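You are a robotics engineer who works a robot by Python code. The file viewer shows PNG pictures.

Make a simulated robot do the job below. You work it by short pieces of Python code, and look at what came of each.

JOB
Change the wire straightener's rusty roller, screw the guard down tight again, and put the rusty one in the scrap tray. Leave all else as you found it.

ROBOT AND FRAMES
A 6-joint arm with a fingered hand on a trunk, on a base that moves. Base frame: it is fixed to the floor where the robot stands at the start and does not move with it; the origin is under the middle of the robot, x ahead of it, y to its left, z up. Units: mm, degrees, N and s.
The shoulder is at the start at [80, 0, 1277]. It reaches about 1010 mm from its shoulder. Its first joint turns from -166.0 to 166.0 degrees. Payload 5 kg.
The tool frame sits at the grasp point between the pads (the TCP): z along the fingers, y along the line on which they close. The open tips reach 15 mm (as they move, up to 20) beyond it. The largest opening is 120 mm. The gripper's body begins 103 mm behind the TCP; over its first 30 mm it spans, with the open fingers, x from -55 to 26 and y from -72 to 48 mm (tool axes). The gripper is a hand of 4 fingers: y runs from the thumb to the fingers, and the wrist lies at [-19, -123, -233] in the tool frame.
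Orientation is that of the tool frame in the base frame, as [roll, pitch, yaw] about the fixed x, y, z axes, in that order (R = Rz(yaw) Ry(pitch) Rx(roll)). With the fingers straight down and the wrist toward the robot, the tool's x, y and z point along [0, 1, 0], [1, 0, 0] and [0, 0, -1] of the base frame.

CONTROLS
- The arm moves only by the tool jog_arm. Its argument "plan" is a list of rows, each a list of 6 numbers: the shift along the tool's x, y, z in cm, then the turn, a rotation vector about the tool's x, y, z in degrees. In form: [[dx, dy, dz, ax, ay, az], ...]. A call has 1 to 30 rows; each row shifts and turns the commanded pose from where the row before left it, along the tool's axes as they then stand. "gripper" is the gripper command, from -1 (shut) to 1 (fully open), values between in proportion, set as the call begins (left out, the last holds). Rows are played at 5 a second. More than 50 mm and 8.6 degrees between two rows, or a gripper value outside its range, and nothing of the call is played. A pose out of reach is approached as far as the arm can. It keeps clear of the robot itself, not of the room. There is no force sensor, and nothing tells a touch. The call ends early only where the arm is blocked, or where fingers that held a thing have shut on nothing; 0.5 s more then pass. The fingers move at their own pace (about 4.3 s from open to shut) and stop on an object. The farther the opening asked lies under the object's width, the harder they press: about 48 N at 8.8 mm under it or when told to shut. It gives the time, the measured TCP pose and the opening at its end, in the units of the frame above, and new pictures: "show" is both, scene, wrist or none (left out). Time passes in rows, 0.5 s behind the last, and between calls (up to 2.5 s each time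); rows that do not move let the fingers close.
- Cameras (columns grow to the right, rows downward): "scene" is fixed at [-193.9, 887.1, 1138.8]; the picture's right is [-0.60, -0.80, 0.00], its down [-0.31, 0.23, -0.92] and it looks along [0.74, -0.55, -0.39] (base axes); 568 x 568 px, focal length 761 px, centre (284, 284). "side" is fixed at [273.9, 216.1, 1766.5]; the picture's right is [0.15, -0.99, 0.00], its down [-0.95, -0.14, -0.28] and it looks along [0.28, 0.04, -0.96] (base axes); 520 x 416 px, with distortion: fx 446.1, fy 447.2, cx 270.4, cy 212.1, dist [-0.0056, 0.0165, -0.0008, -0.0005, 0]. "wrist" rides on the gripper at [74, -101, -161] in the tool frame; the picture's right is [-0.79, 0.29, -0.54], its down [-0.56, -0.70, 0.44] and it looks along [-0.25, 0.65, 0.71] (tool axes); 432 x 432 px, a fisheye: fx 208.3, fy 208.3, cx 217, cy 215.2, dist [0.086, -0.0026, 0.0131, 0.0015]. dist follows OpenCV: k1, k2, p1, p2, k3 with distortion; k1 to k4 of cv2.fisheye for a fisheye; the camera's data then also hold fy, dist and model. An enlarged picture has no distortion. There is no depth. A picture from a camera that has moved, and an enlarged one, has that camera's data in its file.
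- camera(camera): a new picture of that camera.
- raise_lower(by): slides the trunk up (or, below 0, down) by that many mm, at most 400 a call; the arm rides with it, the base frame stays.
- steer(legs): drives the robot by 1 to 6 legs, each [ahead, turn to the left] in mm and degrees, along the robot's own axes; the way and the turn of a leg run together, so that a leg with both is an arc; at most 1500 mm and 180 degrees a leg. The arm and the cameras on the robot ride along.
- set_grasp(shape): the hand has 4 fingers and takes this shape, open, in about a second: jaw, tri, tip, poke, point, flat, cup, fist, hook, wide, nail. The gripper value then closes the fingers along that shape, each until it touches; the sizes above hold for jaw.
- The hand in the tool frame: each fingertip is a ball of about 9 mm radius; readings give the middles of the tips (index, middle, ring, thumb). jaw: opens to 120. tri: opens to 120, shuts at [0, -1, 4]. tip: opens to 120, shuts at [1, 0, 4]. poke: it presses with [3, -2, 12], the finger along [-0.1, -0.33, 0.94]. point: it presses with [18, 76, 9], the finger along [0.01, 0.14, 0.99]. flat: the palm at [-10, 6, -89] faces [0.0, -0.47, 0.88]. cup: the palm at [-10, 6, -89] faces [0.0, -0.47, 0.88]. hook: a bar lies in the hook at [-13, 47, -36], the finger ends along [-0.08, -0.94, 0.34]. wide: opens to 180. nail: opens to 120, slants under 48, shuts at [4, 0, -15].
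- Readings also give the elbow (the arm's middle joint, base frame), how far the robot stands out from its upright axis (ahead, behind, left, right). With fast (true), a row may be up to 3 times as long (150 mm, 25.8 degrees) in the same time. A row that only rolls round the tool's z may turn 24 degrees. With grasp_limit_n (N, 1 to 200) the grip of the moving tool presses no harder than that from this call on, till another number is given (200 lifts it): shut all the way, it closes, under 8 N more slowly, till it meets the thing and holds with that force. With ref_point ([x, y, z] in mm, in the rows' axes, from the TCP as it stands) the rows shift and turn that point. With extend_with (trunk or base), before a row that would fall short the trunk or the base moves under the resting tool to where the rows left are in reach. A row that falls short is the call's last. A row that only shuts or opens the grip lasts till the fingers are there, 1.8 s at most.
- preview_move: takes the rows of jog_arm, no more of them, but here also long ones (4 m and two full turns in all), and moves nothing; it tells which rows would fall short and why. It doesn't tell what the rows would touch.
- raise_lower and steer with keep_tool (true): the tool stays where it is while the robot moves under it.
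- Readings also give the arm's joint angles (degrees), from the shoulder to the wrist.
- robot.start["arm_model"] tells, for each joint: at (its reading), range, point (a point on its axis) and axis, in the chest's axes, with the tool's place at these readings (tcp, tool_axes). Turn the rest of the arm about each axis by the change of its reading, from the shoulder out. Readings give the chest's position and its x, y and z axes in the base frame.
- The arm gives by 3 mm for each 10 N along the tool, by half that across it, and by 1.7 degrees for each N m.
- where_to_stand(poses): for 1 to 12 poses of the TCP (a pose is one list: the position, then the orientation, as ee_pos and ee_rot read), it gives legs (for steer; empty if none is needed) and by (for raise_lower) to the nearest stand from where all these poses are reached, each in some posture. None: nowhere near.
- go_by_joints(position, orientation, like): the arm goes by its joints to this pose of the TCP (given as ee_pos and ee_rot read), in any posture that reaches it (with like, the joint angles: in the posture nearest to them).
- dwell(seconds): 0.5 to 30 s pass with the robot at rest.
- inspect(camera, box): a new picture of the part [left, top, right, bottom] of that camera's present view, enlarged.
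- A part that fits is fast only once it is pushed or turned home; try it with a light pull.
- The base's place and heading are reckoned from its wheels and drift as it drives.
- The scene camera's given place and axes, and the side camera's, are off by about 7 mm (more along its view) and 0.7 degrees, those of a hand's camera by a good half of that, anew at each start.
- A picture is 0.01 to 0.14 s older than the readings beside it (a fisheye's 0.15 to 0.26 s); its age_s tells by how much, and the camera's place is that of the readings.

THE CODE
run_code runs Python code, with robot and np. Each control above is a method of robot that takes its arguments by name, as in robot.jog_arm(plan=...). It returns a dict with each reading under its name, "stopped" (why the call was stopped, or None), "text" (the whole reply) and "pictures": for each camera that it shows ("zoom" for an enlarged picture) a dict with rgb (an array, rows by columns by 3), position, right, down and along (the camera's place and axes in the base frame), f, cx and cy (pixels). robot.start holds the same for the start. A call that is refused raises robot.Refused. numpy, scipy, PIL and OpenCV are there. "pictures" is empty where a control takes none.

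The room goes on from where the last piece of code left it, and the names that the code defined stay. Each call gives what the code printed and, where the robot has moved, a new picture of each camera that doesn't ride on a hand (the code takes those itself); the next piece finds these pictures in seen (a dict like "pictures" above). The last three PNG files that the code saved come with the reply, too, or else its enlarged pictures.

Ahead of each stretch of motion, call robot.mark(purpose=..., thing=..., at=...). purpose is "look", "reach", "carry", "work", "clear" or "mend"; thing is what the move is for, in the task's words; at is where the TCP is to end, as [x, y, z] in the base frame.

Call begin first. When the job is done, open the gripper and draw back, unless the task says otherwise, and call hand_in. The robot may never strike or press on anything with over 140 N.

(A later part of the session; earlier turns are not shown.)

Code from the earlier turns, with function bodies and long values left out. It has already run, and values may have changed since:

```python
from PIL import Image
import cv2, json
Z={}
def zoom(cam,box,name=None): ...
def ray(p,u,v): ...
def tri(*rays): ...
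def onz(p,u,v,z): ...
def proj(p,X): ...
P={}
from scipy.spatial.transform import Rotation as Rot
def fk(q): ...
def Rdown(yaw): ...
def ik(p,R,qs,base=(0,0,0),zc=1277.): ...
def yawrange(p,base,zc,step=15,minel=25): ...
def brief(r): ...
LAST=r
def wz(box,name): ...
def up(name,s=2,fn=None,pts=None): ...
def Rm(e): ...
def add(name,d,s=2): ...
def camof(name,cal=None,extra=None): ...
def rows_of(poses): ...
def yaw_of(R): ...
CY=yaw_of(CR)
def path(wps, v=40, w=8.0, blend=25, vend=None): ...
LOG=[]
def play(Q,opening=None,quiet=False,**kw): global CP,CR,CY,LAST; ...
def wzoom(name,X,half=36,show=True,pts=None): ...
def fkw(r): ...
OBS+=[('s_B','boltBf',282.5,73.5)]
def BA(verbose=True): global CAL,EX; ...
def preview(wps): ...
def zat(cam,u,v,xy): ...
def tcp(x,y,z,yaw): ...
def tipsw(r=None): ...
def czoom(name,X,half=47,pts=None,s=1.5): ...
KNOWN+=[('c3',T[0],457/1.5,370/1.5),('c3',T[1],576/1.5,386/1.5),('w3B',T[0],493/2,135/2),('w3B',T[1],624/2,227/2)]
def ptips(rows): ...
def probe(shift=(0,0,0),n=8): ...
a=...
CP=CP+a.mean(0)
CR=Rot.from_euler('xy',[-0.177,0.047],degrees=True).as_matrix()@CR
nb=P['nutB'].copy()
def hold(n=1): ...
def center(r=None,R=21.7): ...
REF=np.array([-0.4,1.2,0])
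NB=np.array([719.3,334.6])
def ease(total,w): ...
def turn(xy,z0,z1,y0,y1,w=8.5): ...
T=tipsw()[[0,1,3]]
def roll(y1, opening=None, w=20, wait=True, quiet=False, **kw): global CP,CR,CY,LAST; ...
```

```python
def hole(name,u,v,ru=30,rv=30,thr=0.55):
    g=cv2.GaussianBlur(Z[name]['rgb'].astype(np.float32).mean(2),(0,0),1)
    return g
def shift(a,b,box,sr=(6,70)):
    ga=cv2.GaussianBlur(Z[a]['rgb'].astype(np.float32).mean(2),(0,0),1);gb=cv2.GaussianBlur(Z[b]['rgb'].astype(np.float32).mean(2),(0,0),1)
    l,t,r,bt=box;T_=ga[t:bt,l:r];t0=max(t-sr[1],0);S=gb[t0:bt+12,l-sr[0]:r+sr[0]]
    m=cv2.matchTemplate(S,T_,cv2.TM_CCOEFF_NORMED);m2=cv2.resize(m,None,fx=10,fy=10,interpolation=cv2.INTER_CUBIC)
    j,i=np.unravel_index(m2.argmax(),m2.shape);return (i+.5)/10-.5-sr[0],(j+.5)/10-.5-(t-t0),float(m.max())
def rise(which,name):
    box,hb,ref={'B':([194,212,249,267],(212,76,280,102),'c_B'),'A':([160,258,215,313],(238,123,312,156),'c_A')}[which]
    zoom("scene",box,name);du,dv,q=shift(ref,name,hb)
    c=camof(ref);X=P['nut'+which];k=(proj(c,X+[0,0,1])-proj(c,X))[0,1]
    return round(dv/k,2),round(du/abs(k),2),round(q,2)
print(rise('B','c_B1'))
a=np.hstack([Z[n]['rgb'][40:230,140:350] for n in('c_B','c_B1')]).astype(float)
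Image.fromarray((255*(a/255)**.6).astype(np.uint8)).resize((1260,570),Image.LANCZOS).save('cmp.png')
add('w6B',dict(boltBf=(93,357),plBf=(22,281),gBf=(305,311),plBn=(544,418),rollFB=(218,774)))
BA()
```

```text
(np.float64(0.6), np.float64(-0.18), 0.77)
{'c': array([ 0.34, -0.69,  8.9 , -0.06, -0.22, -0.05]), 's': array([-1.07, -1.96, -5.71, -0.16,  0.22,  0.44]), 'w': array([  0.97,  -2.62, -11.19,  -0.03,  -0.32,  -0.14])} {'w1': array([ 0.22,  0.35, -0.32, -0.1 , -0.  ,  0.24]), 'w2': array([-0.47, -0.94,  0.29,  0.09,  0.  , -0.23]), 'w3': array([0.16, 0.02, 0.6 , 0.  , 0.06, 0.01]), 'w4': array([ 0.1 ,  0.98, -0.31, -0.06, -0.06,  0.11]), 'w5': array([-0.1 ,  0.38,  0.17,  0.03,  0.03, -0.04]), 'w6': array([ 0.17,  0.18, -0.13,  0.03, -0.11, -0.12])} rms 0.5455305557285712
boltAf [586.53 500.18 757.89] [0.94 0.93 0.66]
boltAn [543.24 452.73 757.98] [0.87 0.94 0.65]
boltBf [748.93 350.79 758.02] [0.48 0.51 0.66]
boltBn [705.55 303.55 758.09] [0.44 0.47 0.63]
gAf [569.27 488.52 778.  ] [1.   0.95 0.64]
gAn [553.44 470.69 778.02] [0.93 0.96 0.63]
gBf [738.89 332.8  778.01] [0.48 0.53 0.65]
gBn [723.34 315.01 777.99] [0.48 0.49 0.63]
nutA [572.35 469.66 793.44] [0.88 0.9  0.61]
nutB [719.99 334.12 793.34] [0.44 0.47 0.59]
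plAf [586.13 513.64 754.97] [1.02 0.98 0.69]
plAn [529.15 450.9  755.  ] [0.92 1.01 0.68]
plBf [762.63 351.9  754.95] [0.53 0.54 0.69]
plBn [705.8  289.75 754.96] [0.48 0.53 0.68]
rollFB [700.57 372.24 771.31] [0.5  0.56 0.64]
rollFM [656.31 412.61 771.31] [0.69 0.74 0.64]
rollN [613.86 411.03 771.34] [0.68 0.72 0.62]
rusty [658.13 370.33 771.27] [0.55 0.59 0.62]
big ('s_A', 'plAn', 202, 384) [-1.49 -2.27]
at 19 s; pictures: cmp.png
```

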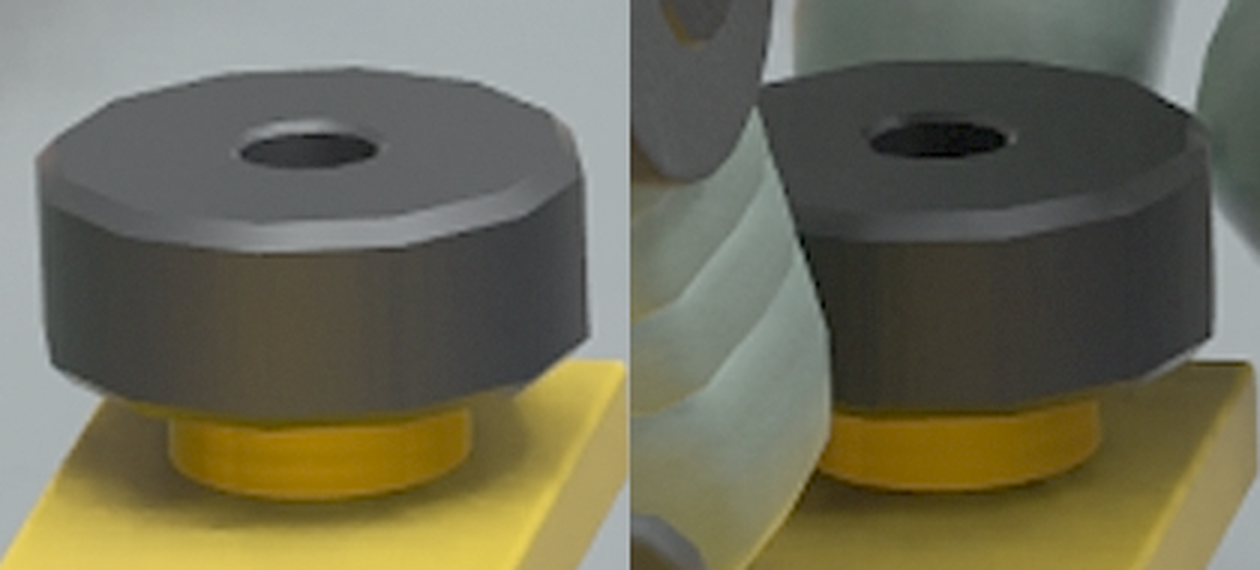

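```python
def here(): return np.r_[CP+CR@REF,CY]
def go(Q,opening=None,quiet=False,**kw):
    # Q: poses [x,y,z,yaw] of the grip centre (REF)
    global CP,CR,CY,LAST
    p,R=CP+CR@REF,CR.copy();rows=[]
    for q in Q:
        p2,R2=np.array(q[:3],float),Rdown(q[3])
        rows.append([float(round(a,6))+0. for a in np.r_[R.T@(p2-p)/10,np.degrees(Rot.from_matrix(R.T@R2).as_rotvec())]]);p,R=p2,R2
    if opening is not None: kw['gripper']=float(opening/60-1)
    r=robot.jog_arm(plan=rows,ref_point=[float(a) for a in REF],**kw);LAST=r
    CR=R;CP=p-R@REF;CY=float(Q[-1][3]);LOG.append((CP.copy(),CY,{k:v for k,v in r.items() if k!='pictures'}))
    if not quiet or r['stopped']:
        print('t',r['time_s'],'rows',len(rows),'cmd',here(),'err',np.array(r['ee_pos'])-CP,'fkerr',fkw(r)[0]-CP,'rot',r['ee_rot'],'open',r['opening'],'tips',[r['fingertips'][i] for i in(0,1,3)])
    if r['stopped']: print(r['text']); raise RuntimeError('stopped')
    return r
def spin(y1,w=12,start=None):
    h=here() if start is None else np.array(start,float)
    return [np.r_[h[:3],h[3]+(y1-h[3])*s] for s in ease(y1-h[3],w)]
NB=np.array([719.6,334.1])
print(preview([[*NB,795,20],[*NB,800,225]]))
Q=[here()]+spin(222);Q+=[np.r_[NB,798.7,222]]
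go(Q,opening=6,grasp_limit_n=25)
zoom("scene",[194,212,249,267],'c_B2');up('c_B2',1)
wzoom('w7B',nb,48,pts=[P['nutB']])
```

```text
every row is in reach
fingertips at the last pose, as now bent (base frame): [[694.0, 345.0, 794.0], [709.0, 361.0, 794.0], [749.0, 352.0, 864.0], [739.0, 315.0, 795.0]]
t 24.3 rows 20 cmd [719.6 334.1 798.7 222. ] err [-1.5 -1.2 -2.5] fkerr [-1.1 -0.7 -2.6] rot [179.9, -0.2, -138.0] open 13.6 tips [[11.4, 14.1, 3.6], [-10.7, 18.5, 5.7], [-1.1, -18.5, 2.7]]
at 24 s; pictures: scene, side, c_B2.png, w7B.png
```

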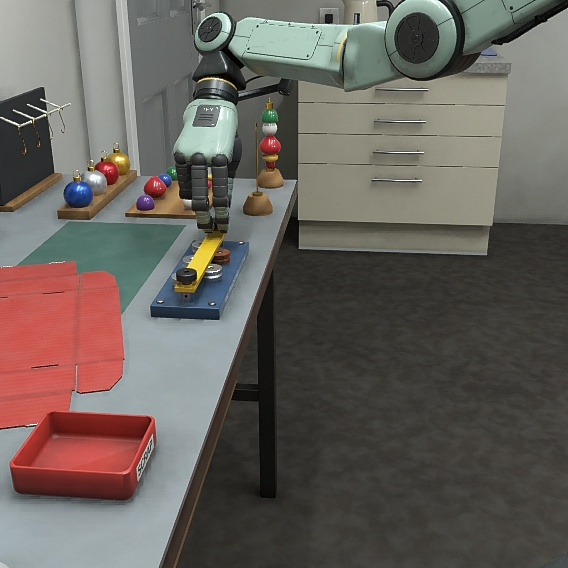

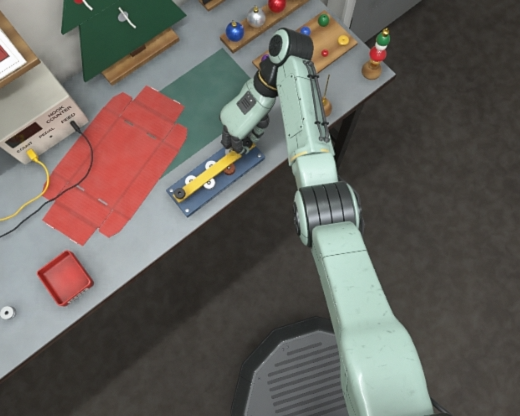

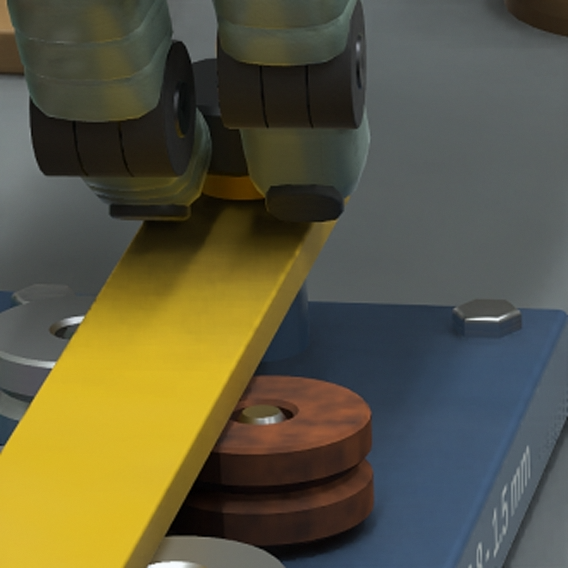

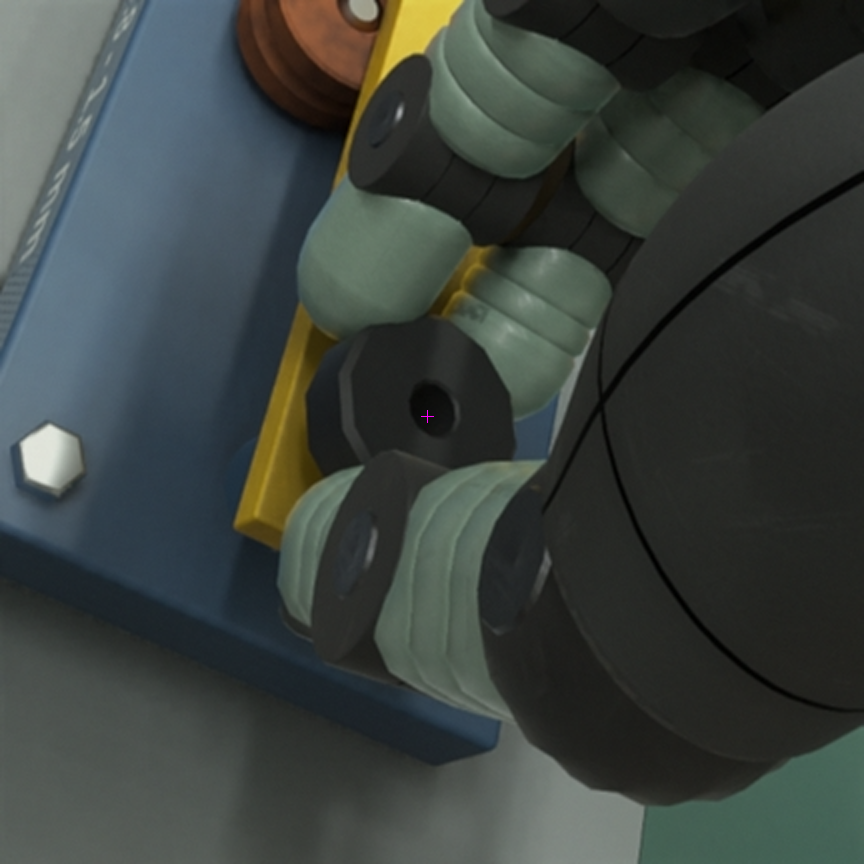

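```python
BOX={'B':[194,212,249,267],'A':[160,258,215,313]}
def collar(which,name,cols=None):
    im=Z[name]['rgb'].astype(float);c0,c1=cols or {'B':(216,236),'A':(262,282)}[which]
    v0,v1={'B':(90,200),'A':(150,275)}[which]
    pr=(im[v0:v1,c0:c1,0]-im[v0:v1,c0:c1,2]).mean(1)
    i=np.argmax(pr>45);top=pr[i:i+8].max();lo=pr[max(i-10,0):i].min();h=(top+lo)/2
    j=max(i-10,0)+np.argmax(pr[max(i-10,0):]>h);return v0+j-1+(h-pr[j-1])/(pr[j]-pr[j-1])
def rise(which,name=None,cols=None):
    if name is None: name='c_tmp';zoom('scene',BOX[which],name)
    ref='c_'+which;c=camof(ref);X=P['nut'+which];k=(proj(c,X+[0,0,1])-proj(c,X))[0,1]
    return round(float((collar(which,name,cols)-collar(which,ref,cols))/k),2)
print(rise('B','c_B1'),rise('B','c_B2'))
def back(xy,z,y1,opening=34,w=20):
    h=here();sg=np.sign(y1-h[3]);s=np.r_[xy,z,h[3]+8*sg]
    return go([h,s]+[np.r_[s[:3],s[3]+(y1-s[3])*a] for a in ease2(y1-s[3],w)],opening=opening,quiet=True)
def ease2(total,w):
    n=1
    while True:
        sp=np.minimum(1,np.minimum((np.arange(n)+2)/2.4,(n-np.arange(n))/2.2))
        if sp.sum()*w>=abs(total): break
        n+=1
    return np.cumsum(sp)/sp.sum()
def unscrew_stroke(xy,z,y0,y1,pull=4.0):
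    back(xy,z,y0)
    h=here();Q=[h]+[np.r_[h[:3],y0+(y1-6-y0)*a] for a in 1-np.r_[ease2(y1-6-y0,13)[::-1][1:],0]]+[np.r_[xy,z+pull,y1]]
    go(Q,opening=6,grasp_limit_n=25)
hB=rise('B','c_B2');turnedB=373
for i in range(3):
    unscrew_stroke(NB,794.3+hB,20,222);turnedB+=202
    h=rise('B');print('turned',turnedB,'rise',h);d=h-hB;hB=h
    if d>1.1 or d<0.25: break
up('c_tmp',1)
```

```text
0.47 1.03
t 33.5 rows 18 cmd [719.6 334.1 799.3 222. ] err [-1.1 -1.1 -3.2] fkerr [-0.4 -0.4 -4.5] rot [179.6, 0.2, -137.8] open 16.3 tips [[11.9, 15.6, 4.2], [-11.1, 17.3, 5.8], [0.7, -17.8, 3.3]]
turned 575 rise 1.59
t 42.7 rows 18 cmd [719.6 334.1 799.9 222. ] err [-1.5 -0.6 -5.3] fkerr [-1.8 -1.4 -4.8] rot [179.7, -0.2, -138.2] open 19.2 tips [[10.5, 16.0, 3.5], [-12.1, 18.0, 4.2], [-0.4, -18.3, 3.3]]
turned 777 rise 2.17
t 51.7 rows 18 cmd [719.6 334.1 800.5 222. ] err [-0.7 -0.1 -4.5] fkerr [ 1.  -2.3 -4.5] rot [179.7, -0.2, -138.0] open 19.6 tips [[12.0, 15.9, 4.2], [-13.4, 18.7, 3.4], [-0.2, -17.2, 1.5]]
turned 979 rise 2.7
at 52 s; pictures: scene, side, c_tmp.png
```

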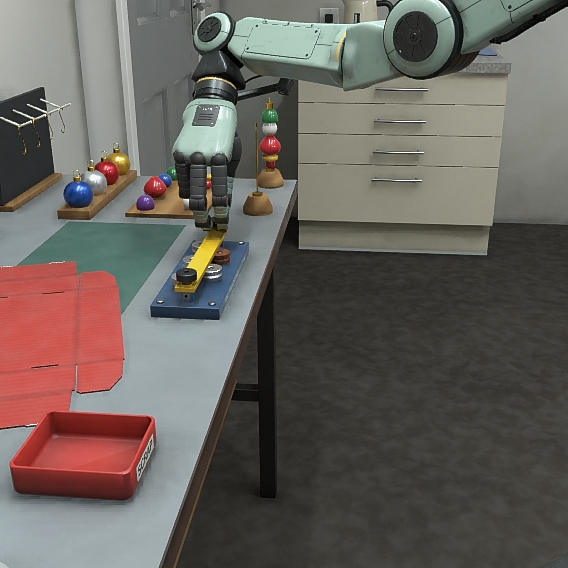

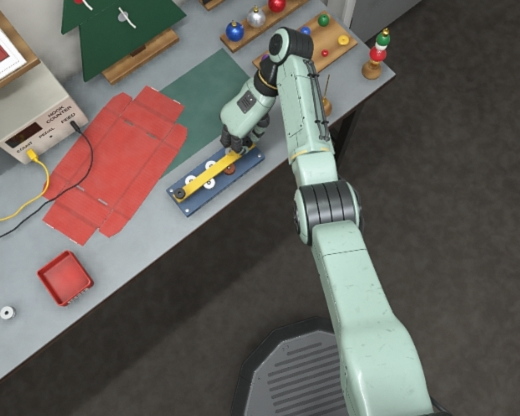

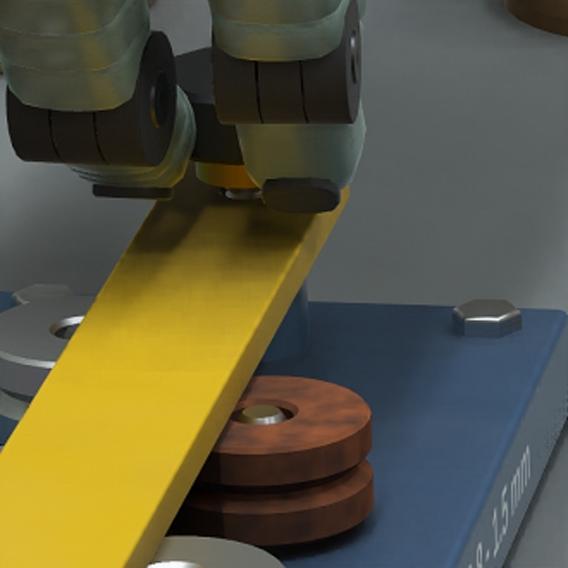

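```python
for i in range(4):
    unscrew_stroke(NB,794.3+hB,20,222);turnedB+=202
    h=rise('B');print('turned',turnedB,'rise',h);d=h-hB;hB=h
    if d>0.9 or d<0.35: break
up('c_tmp',1)
print([(l[2]['time_s']) for l in LOG[-8:]])
```

```text
t 60.5 rows 18 cmd [719.6 334.1 801.  222. ] err [ 0.2 -0.1 -4.7] fkerr [-0.3 -0.5 -5.6] rot [179.9, -0.1, -138.2] open 20.0 tips [[12.2, 15.3, 3.8], [-12.5, 18.2, 3.7], [0.0, -18.4, 2.7]]
turned 1181 rise 3.25
t 69.3 rows 18 cmd [719.6 334.1 801.5 222. ] err [-1.7 -0.6 -4.8] fkerr [-0.9  0.2 -3.9] rot [179.9, 0.2, -138.2] open 16.3 tips [[11.0, 15.7, 4.2], [-11.0, 17.7, 5.4], [0.8, -18.1, 2.7]]
turned 1383 rise 3.87
t 79.1 rows 18 cmd [719.6 334.1 802.2 222. ] err [ 1.1  1.  -1.7] fkerr [ 0.2  0.8 -0.4] rot [179.8, -0.1, -137.8] open 14.2 tips [[12.9, 14.2, 4.6], [-12.1, 16.8, 5.0], [-1.3, -17.9, 3.6]]
turned 1585 rise 8.41
[47.1, 51.7, 56.0, 60.5, 64.7, 69.3, 73.9, 79.1]
at 79 s; pictures: scene, side, c_tmp.png
```

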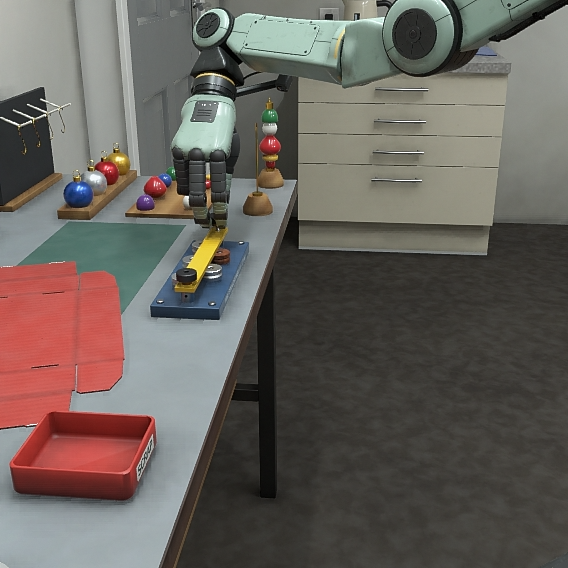

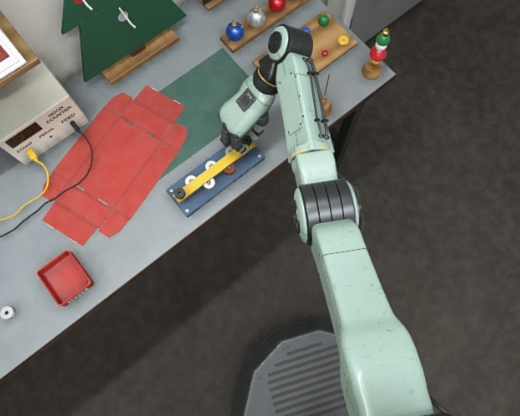

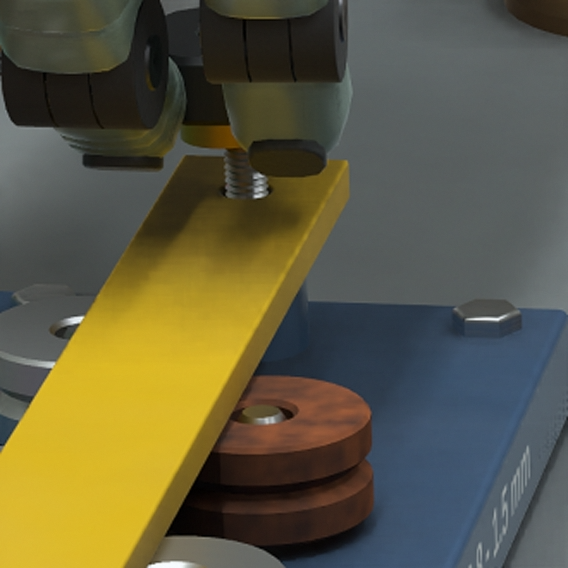

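```python
def path(wps,v=40,w=8.3,blend=25,start=None):
    W=np.array([here() if start is None else start]+[np.array(a,float) for a in wps]);pts=[W[0]]
    for i in range(1,len(W)-1):
        a,b,c=W[i-1],W[i],W[i+1];la=np.linalg.norm((a-b)[:3])+1e-6;lc=np.linalg.norm((c-b)[:3])+1e-6
        s=b+(a-b)*min(blend/la,.5);e=b+(c-b)*min(blend/lc,.5)
        for t in np.linspace(0,1,15): pts.append((1-t)**2*s+2*t*(1-t)*b+t*t*e)
    pts.append(W[-1]);pts=np.array(pts);d=np.diff(pts,axis=0)
    c=np.r_[0,np.cumsum(np.maximum(np.linalg.norm(d[:,:3],axis=1)/v,np.abs(d[:,3])/w)+1e-9)]
    n=1;ramp=np.array([.15,.3,.55,.8]+[1]*60)
    while True:
        sp=np.minimum(ramp[:n],ramp[:n][::-1])
        if sp.sum()>=c[-1]: break
        n+=1
    s=np.cumsum(sp)/sp.sum()*c[-1]
    return list(np.stack([np.interp(s,c,pts[:,j]) for j in range(4)],1))
U=(P['nutB']-P['nutA'])[:2];U/=np.linalg.norm(U);V=np.array([-U[1],U[0]])
def uv(u,v): return P['nutA'][:2]+u*U+v*V
def touv(p): d=np.array(p)[:2]-P['nutA'][:2];return np.array([d@U,d@V])
print({k:touv(P[k]) for k in P})
print('ornament stand',touv(onz(camof('s0'),321,108,745)),'mat corner',touv(onz(camof('s0'),269,99,740)))
wzoom('w8B',P['nutB']+[0,0,8],48,show=False)
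PARK=uv(272,-5);print(PARK)
robot.mark(purpose="carry",thing="guard's right thumb nut (set aside)",at=[*map(float,PARK),755.5])
go(path([[*NB,822,218],[*uv(262,-5),815,190],[*PARK,785,178],[*PARK,755.6,175]],v=22,blend=14))
czoom('c9',[*PARK,755],47,pts=[[*PARK,755.4],[*PARK,740]])
wzoom('w9',[*PARK,755],60,pts=[[*PARK,755.4]]) if False else None
wzoom('w9P',[*PARK,755],60,pts=[[*PARK,755.4]])
```

```text
{'nutA': array([0., 0.]), 'nutB': array([200.4,   0. ]), 'rusty': array([130.4, -15.2]), 'rollN': array([ 70.2, -15.1]), 'boltAn': array([-10. , -32.2]), 'boltAf': array([-10.2,  32.1]), 'boltBn': array([210.5, -32.3]), 'plAn': array([-19.1, -43. ]), 'plAf': array([-19.6,  41.7]), 'plBn': array([220. , -42.3]), 'gAn': array([-14.6, -12. ]), 'gAf': array([-15. ,  11.8]), 'gBn': array([215.8, -11.8]), 'plBf': array([219.8,  41.9]), 'boltBf': array([210.5,  31.9]), 'gBf': array([215.2,  11.8]), 'rollFB': array([160.3,  15. ]), 'rollFM': array([100.4,  14.8])}
ornament stand [419.1 -26.8] mat corner [334.1  80.4]
[769.3 282. ]
t 81.7 rows 12 cmd [769.3 282.  755.6 175. ] err [ 0.7 -0.2  0.4] fkerr [-0.   0.3 -0.1] rot [179.9, 0.4, 175.0] open 14.3 tips [[12.9, 14.2, 4.6], [-12.1, 16.8, 5.0], [-1.3, -17.9, 3.6]]
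at 82 s; pictures: scene, side, c9.png, w9P.png
```

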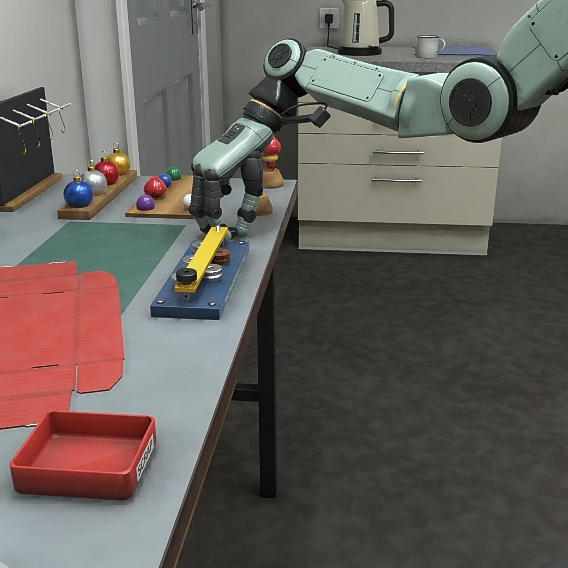

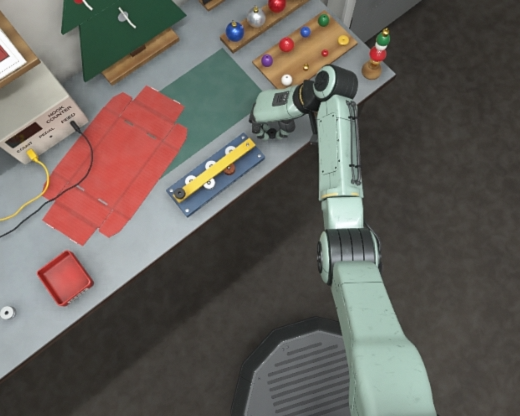

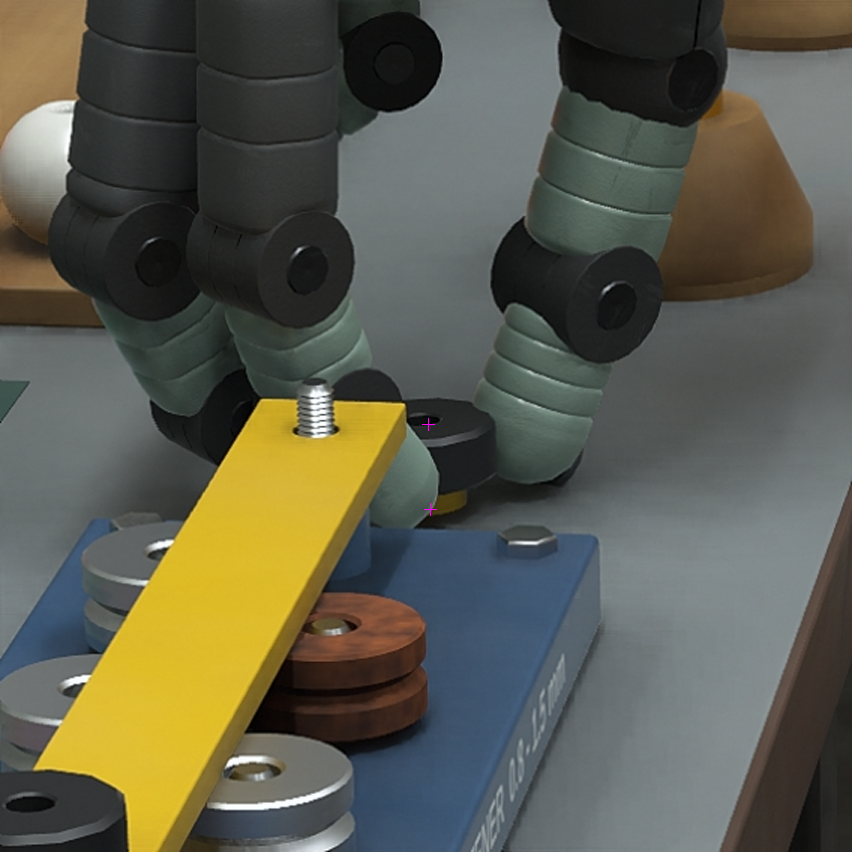

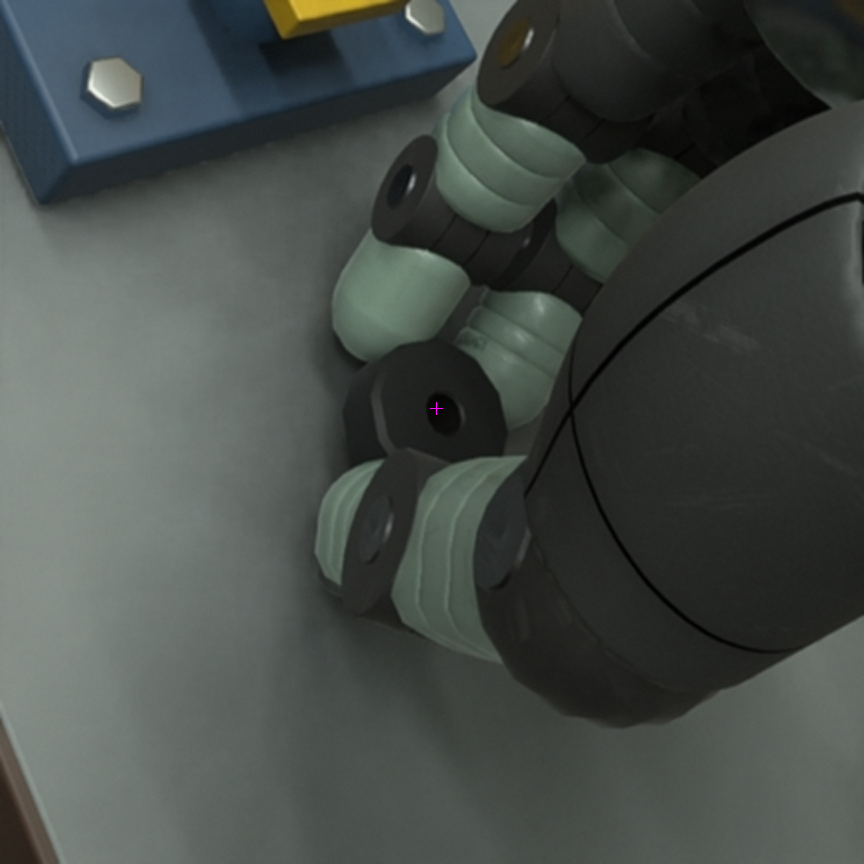

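```python
NA=np.array([572.0,469.6])
print(preview([[*NA,820,50],[*NA,794,50],[*NA,794,240],[*NA,798,240]]))
robot.mark(purpose="clear",thing="guard's right thumb nut",at=[*map(float,PARK),800.])
go([here()],opening=36,quiet=True)
robot.mark(purpose="reach",thing="guard's left thumb nut",at=[*map(float,NA),794.5])
go(path([[*PARK,832,165],[*NA,835,56],[*NA,812,52]],v=35,blend=25),opening=40)
czoom('c10',P['nutA']+[0,0,15],47,pts=np.vstack([tipsw()[[0,1,3]],P['nutA']]))
wzoom('w10A',P['nutA']+[0,0,6],48,pts=np.vstack([tipsw()[[0,1,3]],P['nutA']]))
czoom('c10P',[*PARK,760],47,pts=[[*PARK,755.4]])
```

```text
every row is in reach
fingertips at the last pose, as now bent (base frame): [[553.0, 467.0, 793.0], [564.0, 489.0, 792.0], [593.0, 496.0, 874.0], [588.0, 462.0, 794.0]]
t 88.5 rows 21 cmd [572.  469.6 812.   52. ] err [ 0.4 -1.6 -0.6] fkerr [ 0.1 -0.6 -1.4] rot [179.9, 0.1, 52.0] open 37.8 tips [[11.9, 28.6, 4.8], [-11.6, 29.0, 4.8], [0.1, -31.1, 3.9]]
at 89 s; pictures: scene, side, c10.png, w10A.png, c10P.png
```

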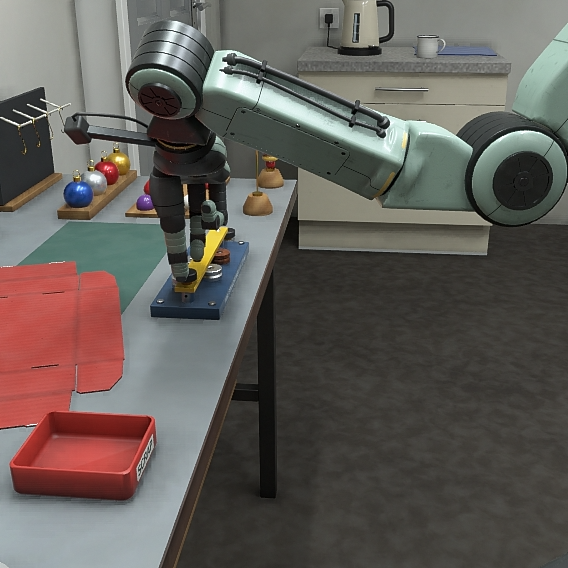

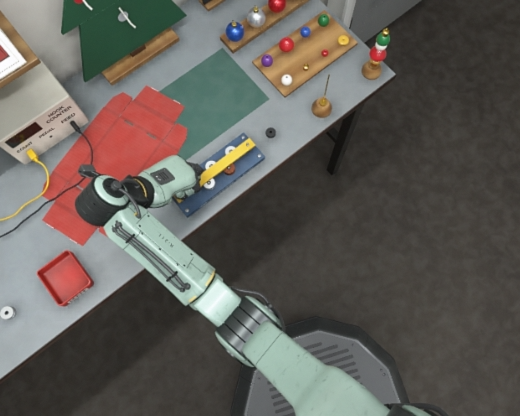

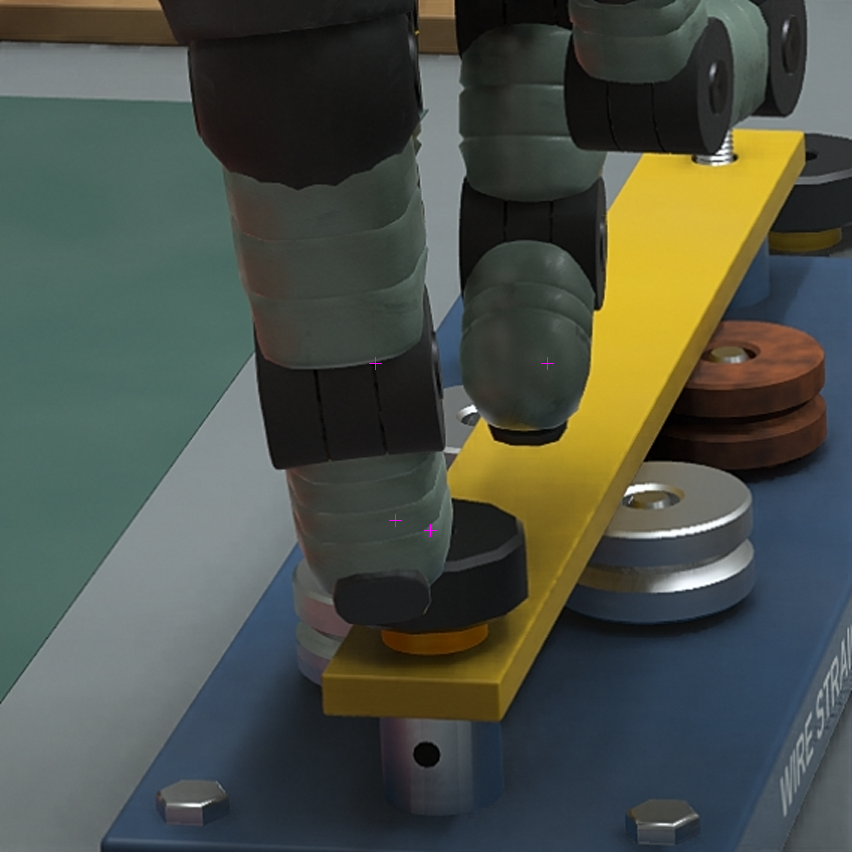

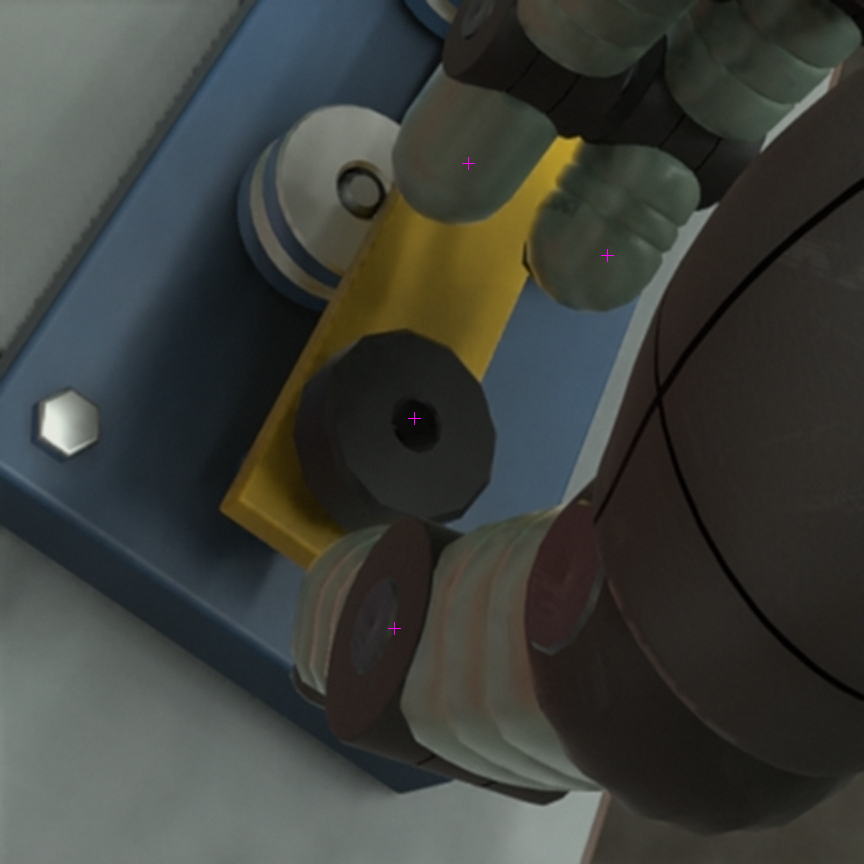

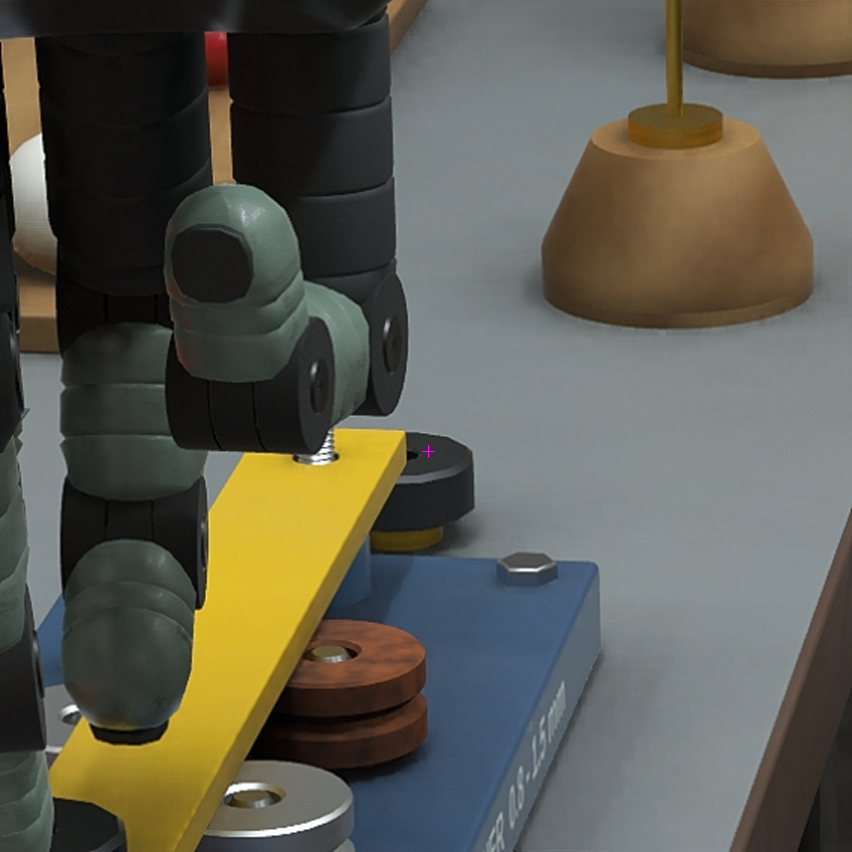

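```python
def tipsbest():
    p=(np.array(LAST['ee_pos'])+fkw(LAST)[0]+CP)/3;return p+np.array(LAST['fingertips'])@CR.T
T=tipsbest()[[0,1,3]]
add('w10A',dict(nutA=(415.5,425),boltAf=(69,423),gAf=(239,504)))
OBS=[o for o in OBS if not(o[0]=='w10A' and o[1]=='gAf')]
KNOWN+=[('c10',T[1],526/1.5,364/1.5),('w10A',T[0],458/2,158/2),('w10A',T[1],593/2,247/2)]
BA()
print(T, touv(T[0]),touv(T[1]),touv(T[2]))
czoom('s10P',[*PARK,755],43,pts=[[*PARK,755.4]],s=2)
```

```text
{'c': array([ 5.46,  0.02,  9.16, -0.03, -0.46, -0.16]), 's': array([-0.42, -1.07, -7.09, -0.14,  0.23,  0.17]), 'w': array([  1.49,  -1.88, -11.66,   0.11,  -0.41,  -0.29])} {'w1': array([ 0.29,  0.19, -0.23, -0.1 ,  0.02,  0.21]), 'w10': array([-0.16, -0.14,  0.17, -0.02,  0.03,  0.02]), 'w2': array([-0.53, -0.88,  0.28,  0.11, -0.01, -0.28]), 'w3': array([ 0.13,  0.  ,  0.54,  0.  ,  0.06, -0.01]), 'w4': array([ 0.06,  0.95, -0.38, -0.07, -0.06,  0.1 ]), 'w5': array([-0.6 ,  0.24,  0.07,  0.08, -0.02, -0.02]), 'w6': array([ 0.12,  0.16, -0.18,  0.03, -0.11, -0.13])} rms 0.554471737642355
boltAf [585.02 499.51 757.77] [0.62 0.64 0.56]
boltAn [541.97 451.87 757.85] [0.6  0.65 0.54]
boltBf [748.46 350.79 757.89] [0.44 0.45 0.56]
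boltBn [705.24 303.29 757.97] [0.42 0.42 0.53]
gAf [567.82 487.81 777.87] [0.72 0.67 0.55]
gAn [552.08 469.9  777.89] [0.65 0.67 0.54]
gBf [738.48 332.72 777.88] [0.45 0.49 0.56]
gBn [723.01 314.85 777.86] [0.46 0.44 0.54]
nutA [570.99 468.98 793.3 ] [0.59 0.61 0.51]
nutB [719.53 333.96 793.22] [0.39 0.41 0.51]
plAf [584.57 513.   754.84] [0.71 0.71 0.59]
plAn [527.9  449.98 754.87] [0.66 0.73 0.59]
plBf [762.17 351.96 754.82] [0.49 0.48 0.59]
plBn [705.54 289.46 754.84] [0.47 0.48 0.59]
rollFB [699.92 372.07 771.17] [0.41 0.47 0.54]
rollFM [655.41 412.33 771.17] [0.56 0.62 0.54]
rollN [612.87 410.47 771.21] [0.49 0.52 0.52]
rusty [657.4  369.94 771.15] [0.43 0.46 0.52]
big ('s_A', 'plAn', 202, 384) [-1.55 -2.35]
[[601.3 461.7 806.5]
 [587.2 442.9 806.5]
 [547.  489.2 807.4]] [27.3 15.2] [29.5 -8.2] [-31.3  -1.3]
at 89 s; pictures: s10P.png
```

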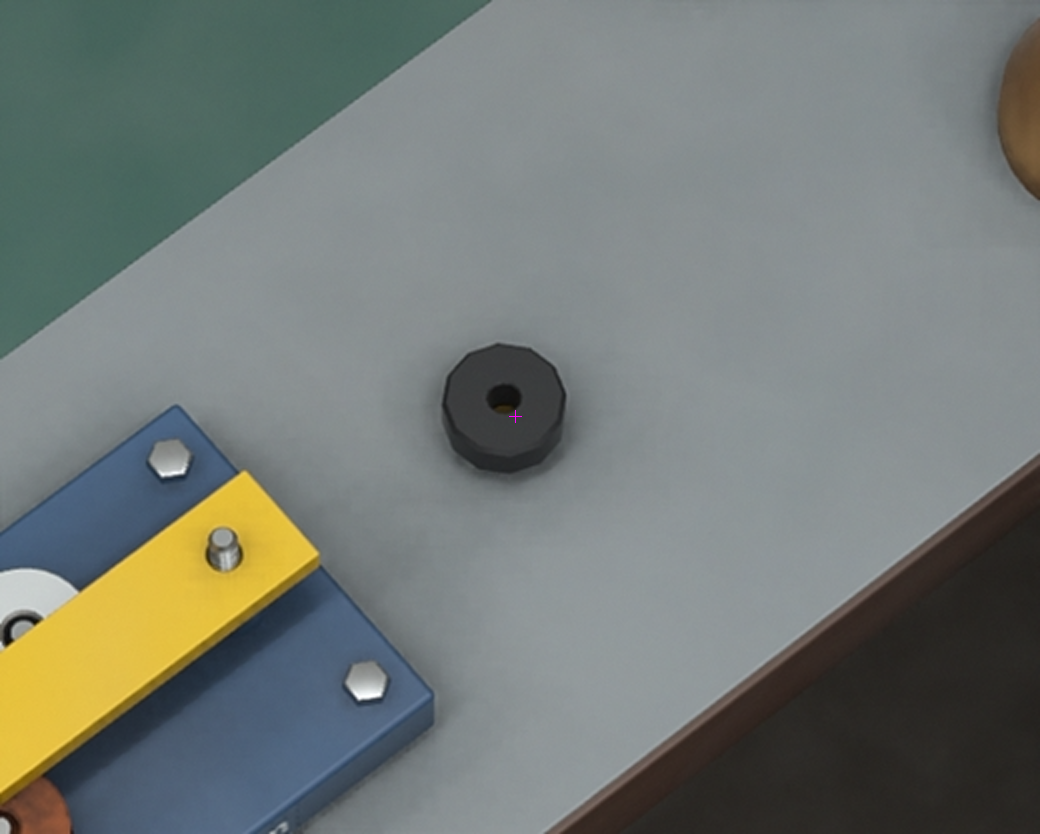

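```python
U=(P['nutB']-P['nutA'])[:2];U/=np.linalg.norm(U);V=np.array([-U[1],U[0]])
PARKED=onz(camof('s10P'),504.5/2-.25,398/2-.25,755.2);print('parked',PARKED)
NA=np.array([571.2,468.7])
go(path([[*NA,794.2,52]],v=20),quiet=True)
robot.mark(purpose="work",thing="guard's left thumb nut (loosen)",at=[*map(float,NA),795.])
go([here()]+spin(238,11),opening=0,grasp_limit_n=40)
print(center())
print(rise('A'));up('c_tmp',1)
```

```text
parked [773.1 284.7 755.2]
t 95.0 rows 20 cmd [571.2 468.7 794.2 238. ] err [-0.8 -0.4 -0.8] fkerr [-0.9 -0.4 -0.4] rot [179.8, 0.2, -122.0] open 12.1 tips [[14.2, 11.1, 4.1], [-10.4, 16.7, 4.9], [3.2, -18.5, 2.5]]
(array([-1.3,  0. ]), np.float64(19.03), array([571.9, 468.4, 789.6]))
-1.54
at 95 s; pictures: scene, side, c_tmp.png
```

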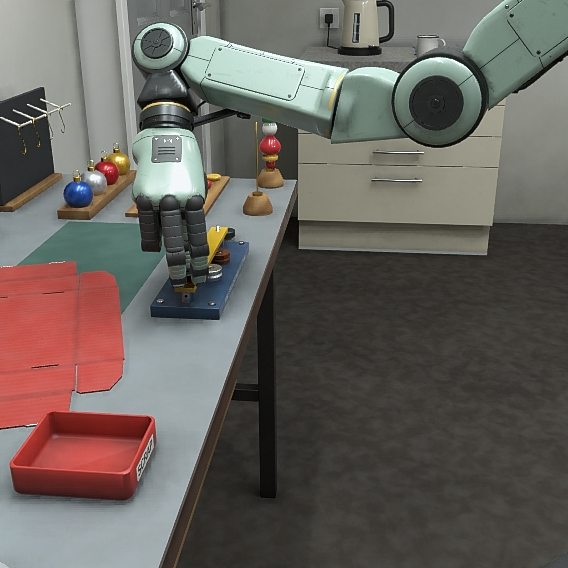

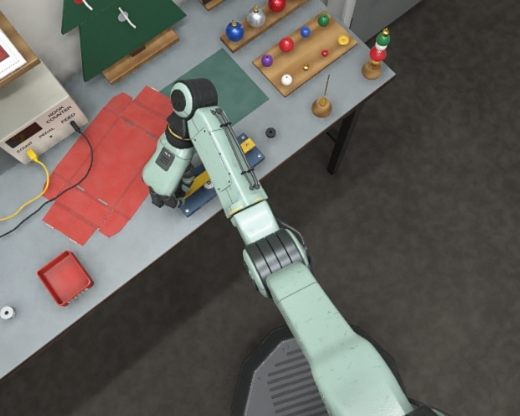

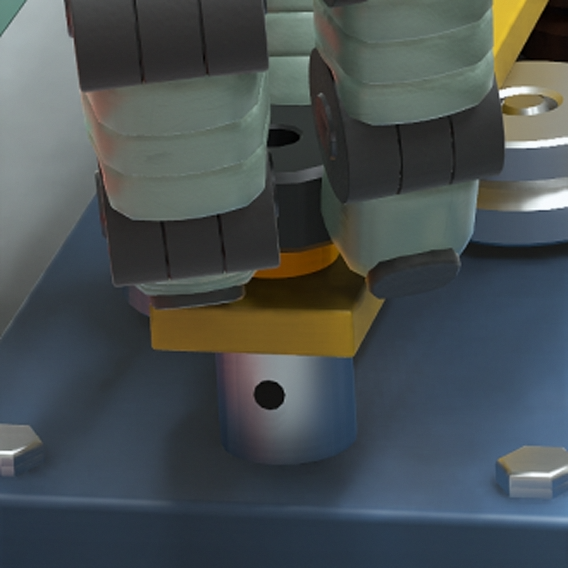

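```python
CA=(286,304)
hA=rise('A','c_tmp',CA);print(hA)
for i in range(2):
    back(NA,794.3+hA,52)
    go([here()]+spin(238,13),opening=6,grasp_limit_n=25)
    hA=rise('A',None,CA);print('rise',hA,center())
up('c_tmp',1)
```

```text
0.37
t 103.6 rows 17 cmd [571.2 468.7 794.7 238. ] err [ 0.8  0.5 -1.8] fkerr [ 0.1  1.1 -0.2] rot [179.9, 0.4, -121.9] open 15.6 tips [[11.5, 16.6, 3.6], [-11.3, 17.1, 4.3], [1.5, -17.6, 3.7]]
rise 0.87 (array([-0.2,  1.5]), np.float64(19.15), array([571.7, 469.2, 789. ]))
t 112.7 rows 17 cmd [571.2 468.7 795.2 238. ] err [ 0.2 -0.  -1. ] fkerr [-0.3  0.4 -0.5] rot [179.7, 0.3, -121.9] open 14.7 tips [[11.7, 14.5, 4.9], [-12.1, 16.5, 4.2], [-1.0, -17.8, 3.4]]
rise 1.44 (array([-1.4,  1. ]), np.float64(18.82), array([572.1, 469.5, 790. ]))
at 113 s; pictures: scene, side, c_tmp.png
```

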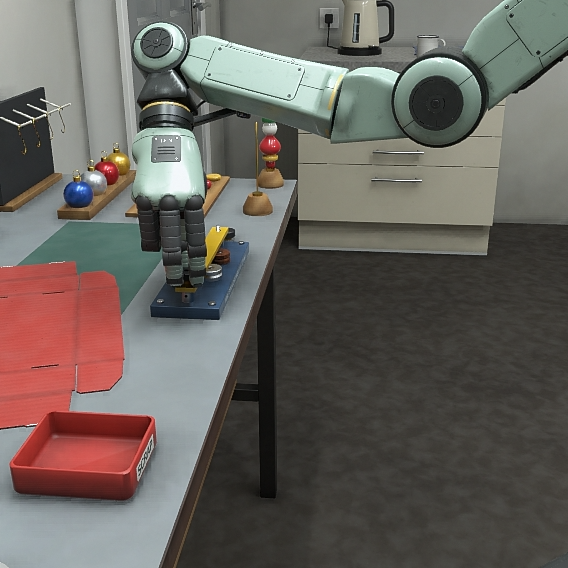

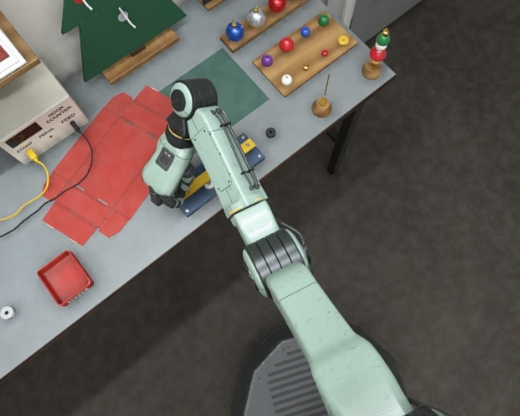

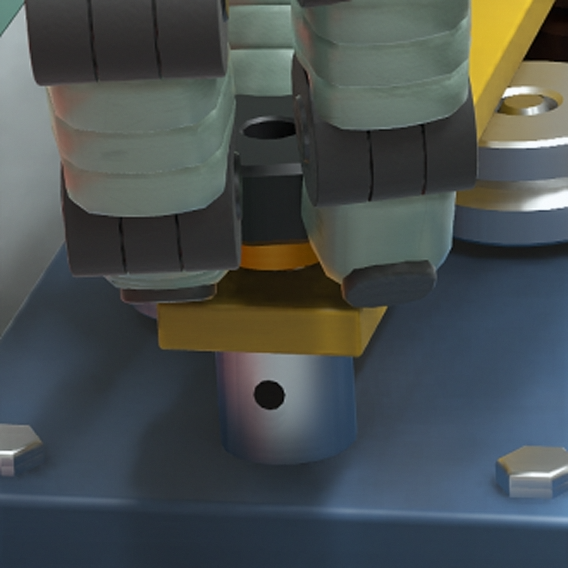

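```python
YG=np.degrees(np.arctan2(V[1],V[0]))+90
G0=np.r_[uv(197,1.5),779.3,YG];print(G0)
robot.mark(purpose="clear",thing="guard's left thumb nut",at=[*map(float,NA),820.])
go([here()],opening=38,quiet=True)
robot.mark(purpose="reach",thing="guard",at=[*map(float,G0[:3])])
go(path([[*NA,828,230],[*G0[:2],822,YG+4],G0],v=35,blend=22))
czoom('c11',[*uv(190,0),785],40,pts=tipsbest()[[0,1,3]])
wzoom('w11B',[*uv(195,0),780],50,pts=tipsbest()[[0,1,3]])
```

```text
[717.8 337.6 779.3 137.7]
t 118.2 rows 17 cmd [717.8 337.6 779.3 137.7] err [-0.6 -0.3 -0.7] fkerr [-0.8 -0.4 -0.5] rot [-179.8, -0.1, 137.5] open 38.0 tips [[11.0, 27.5, 4.9], [-11.1, 28.0, 4.8], [-0.4, -28.6, 4.1]]
at 118 s; pictures: scene, side, c11.png, w11B.png
```

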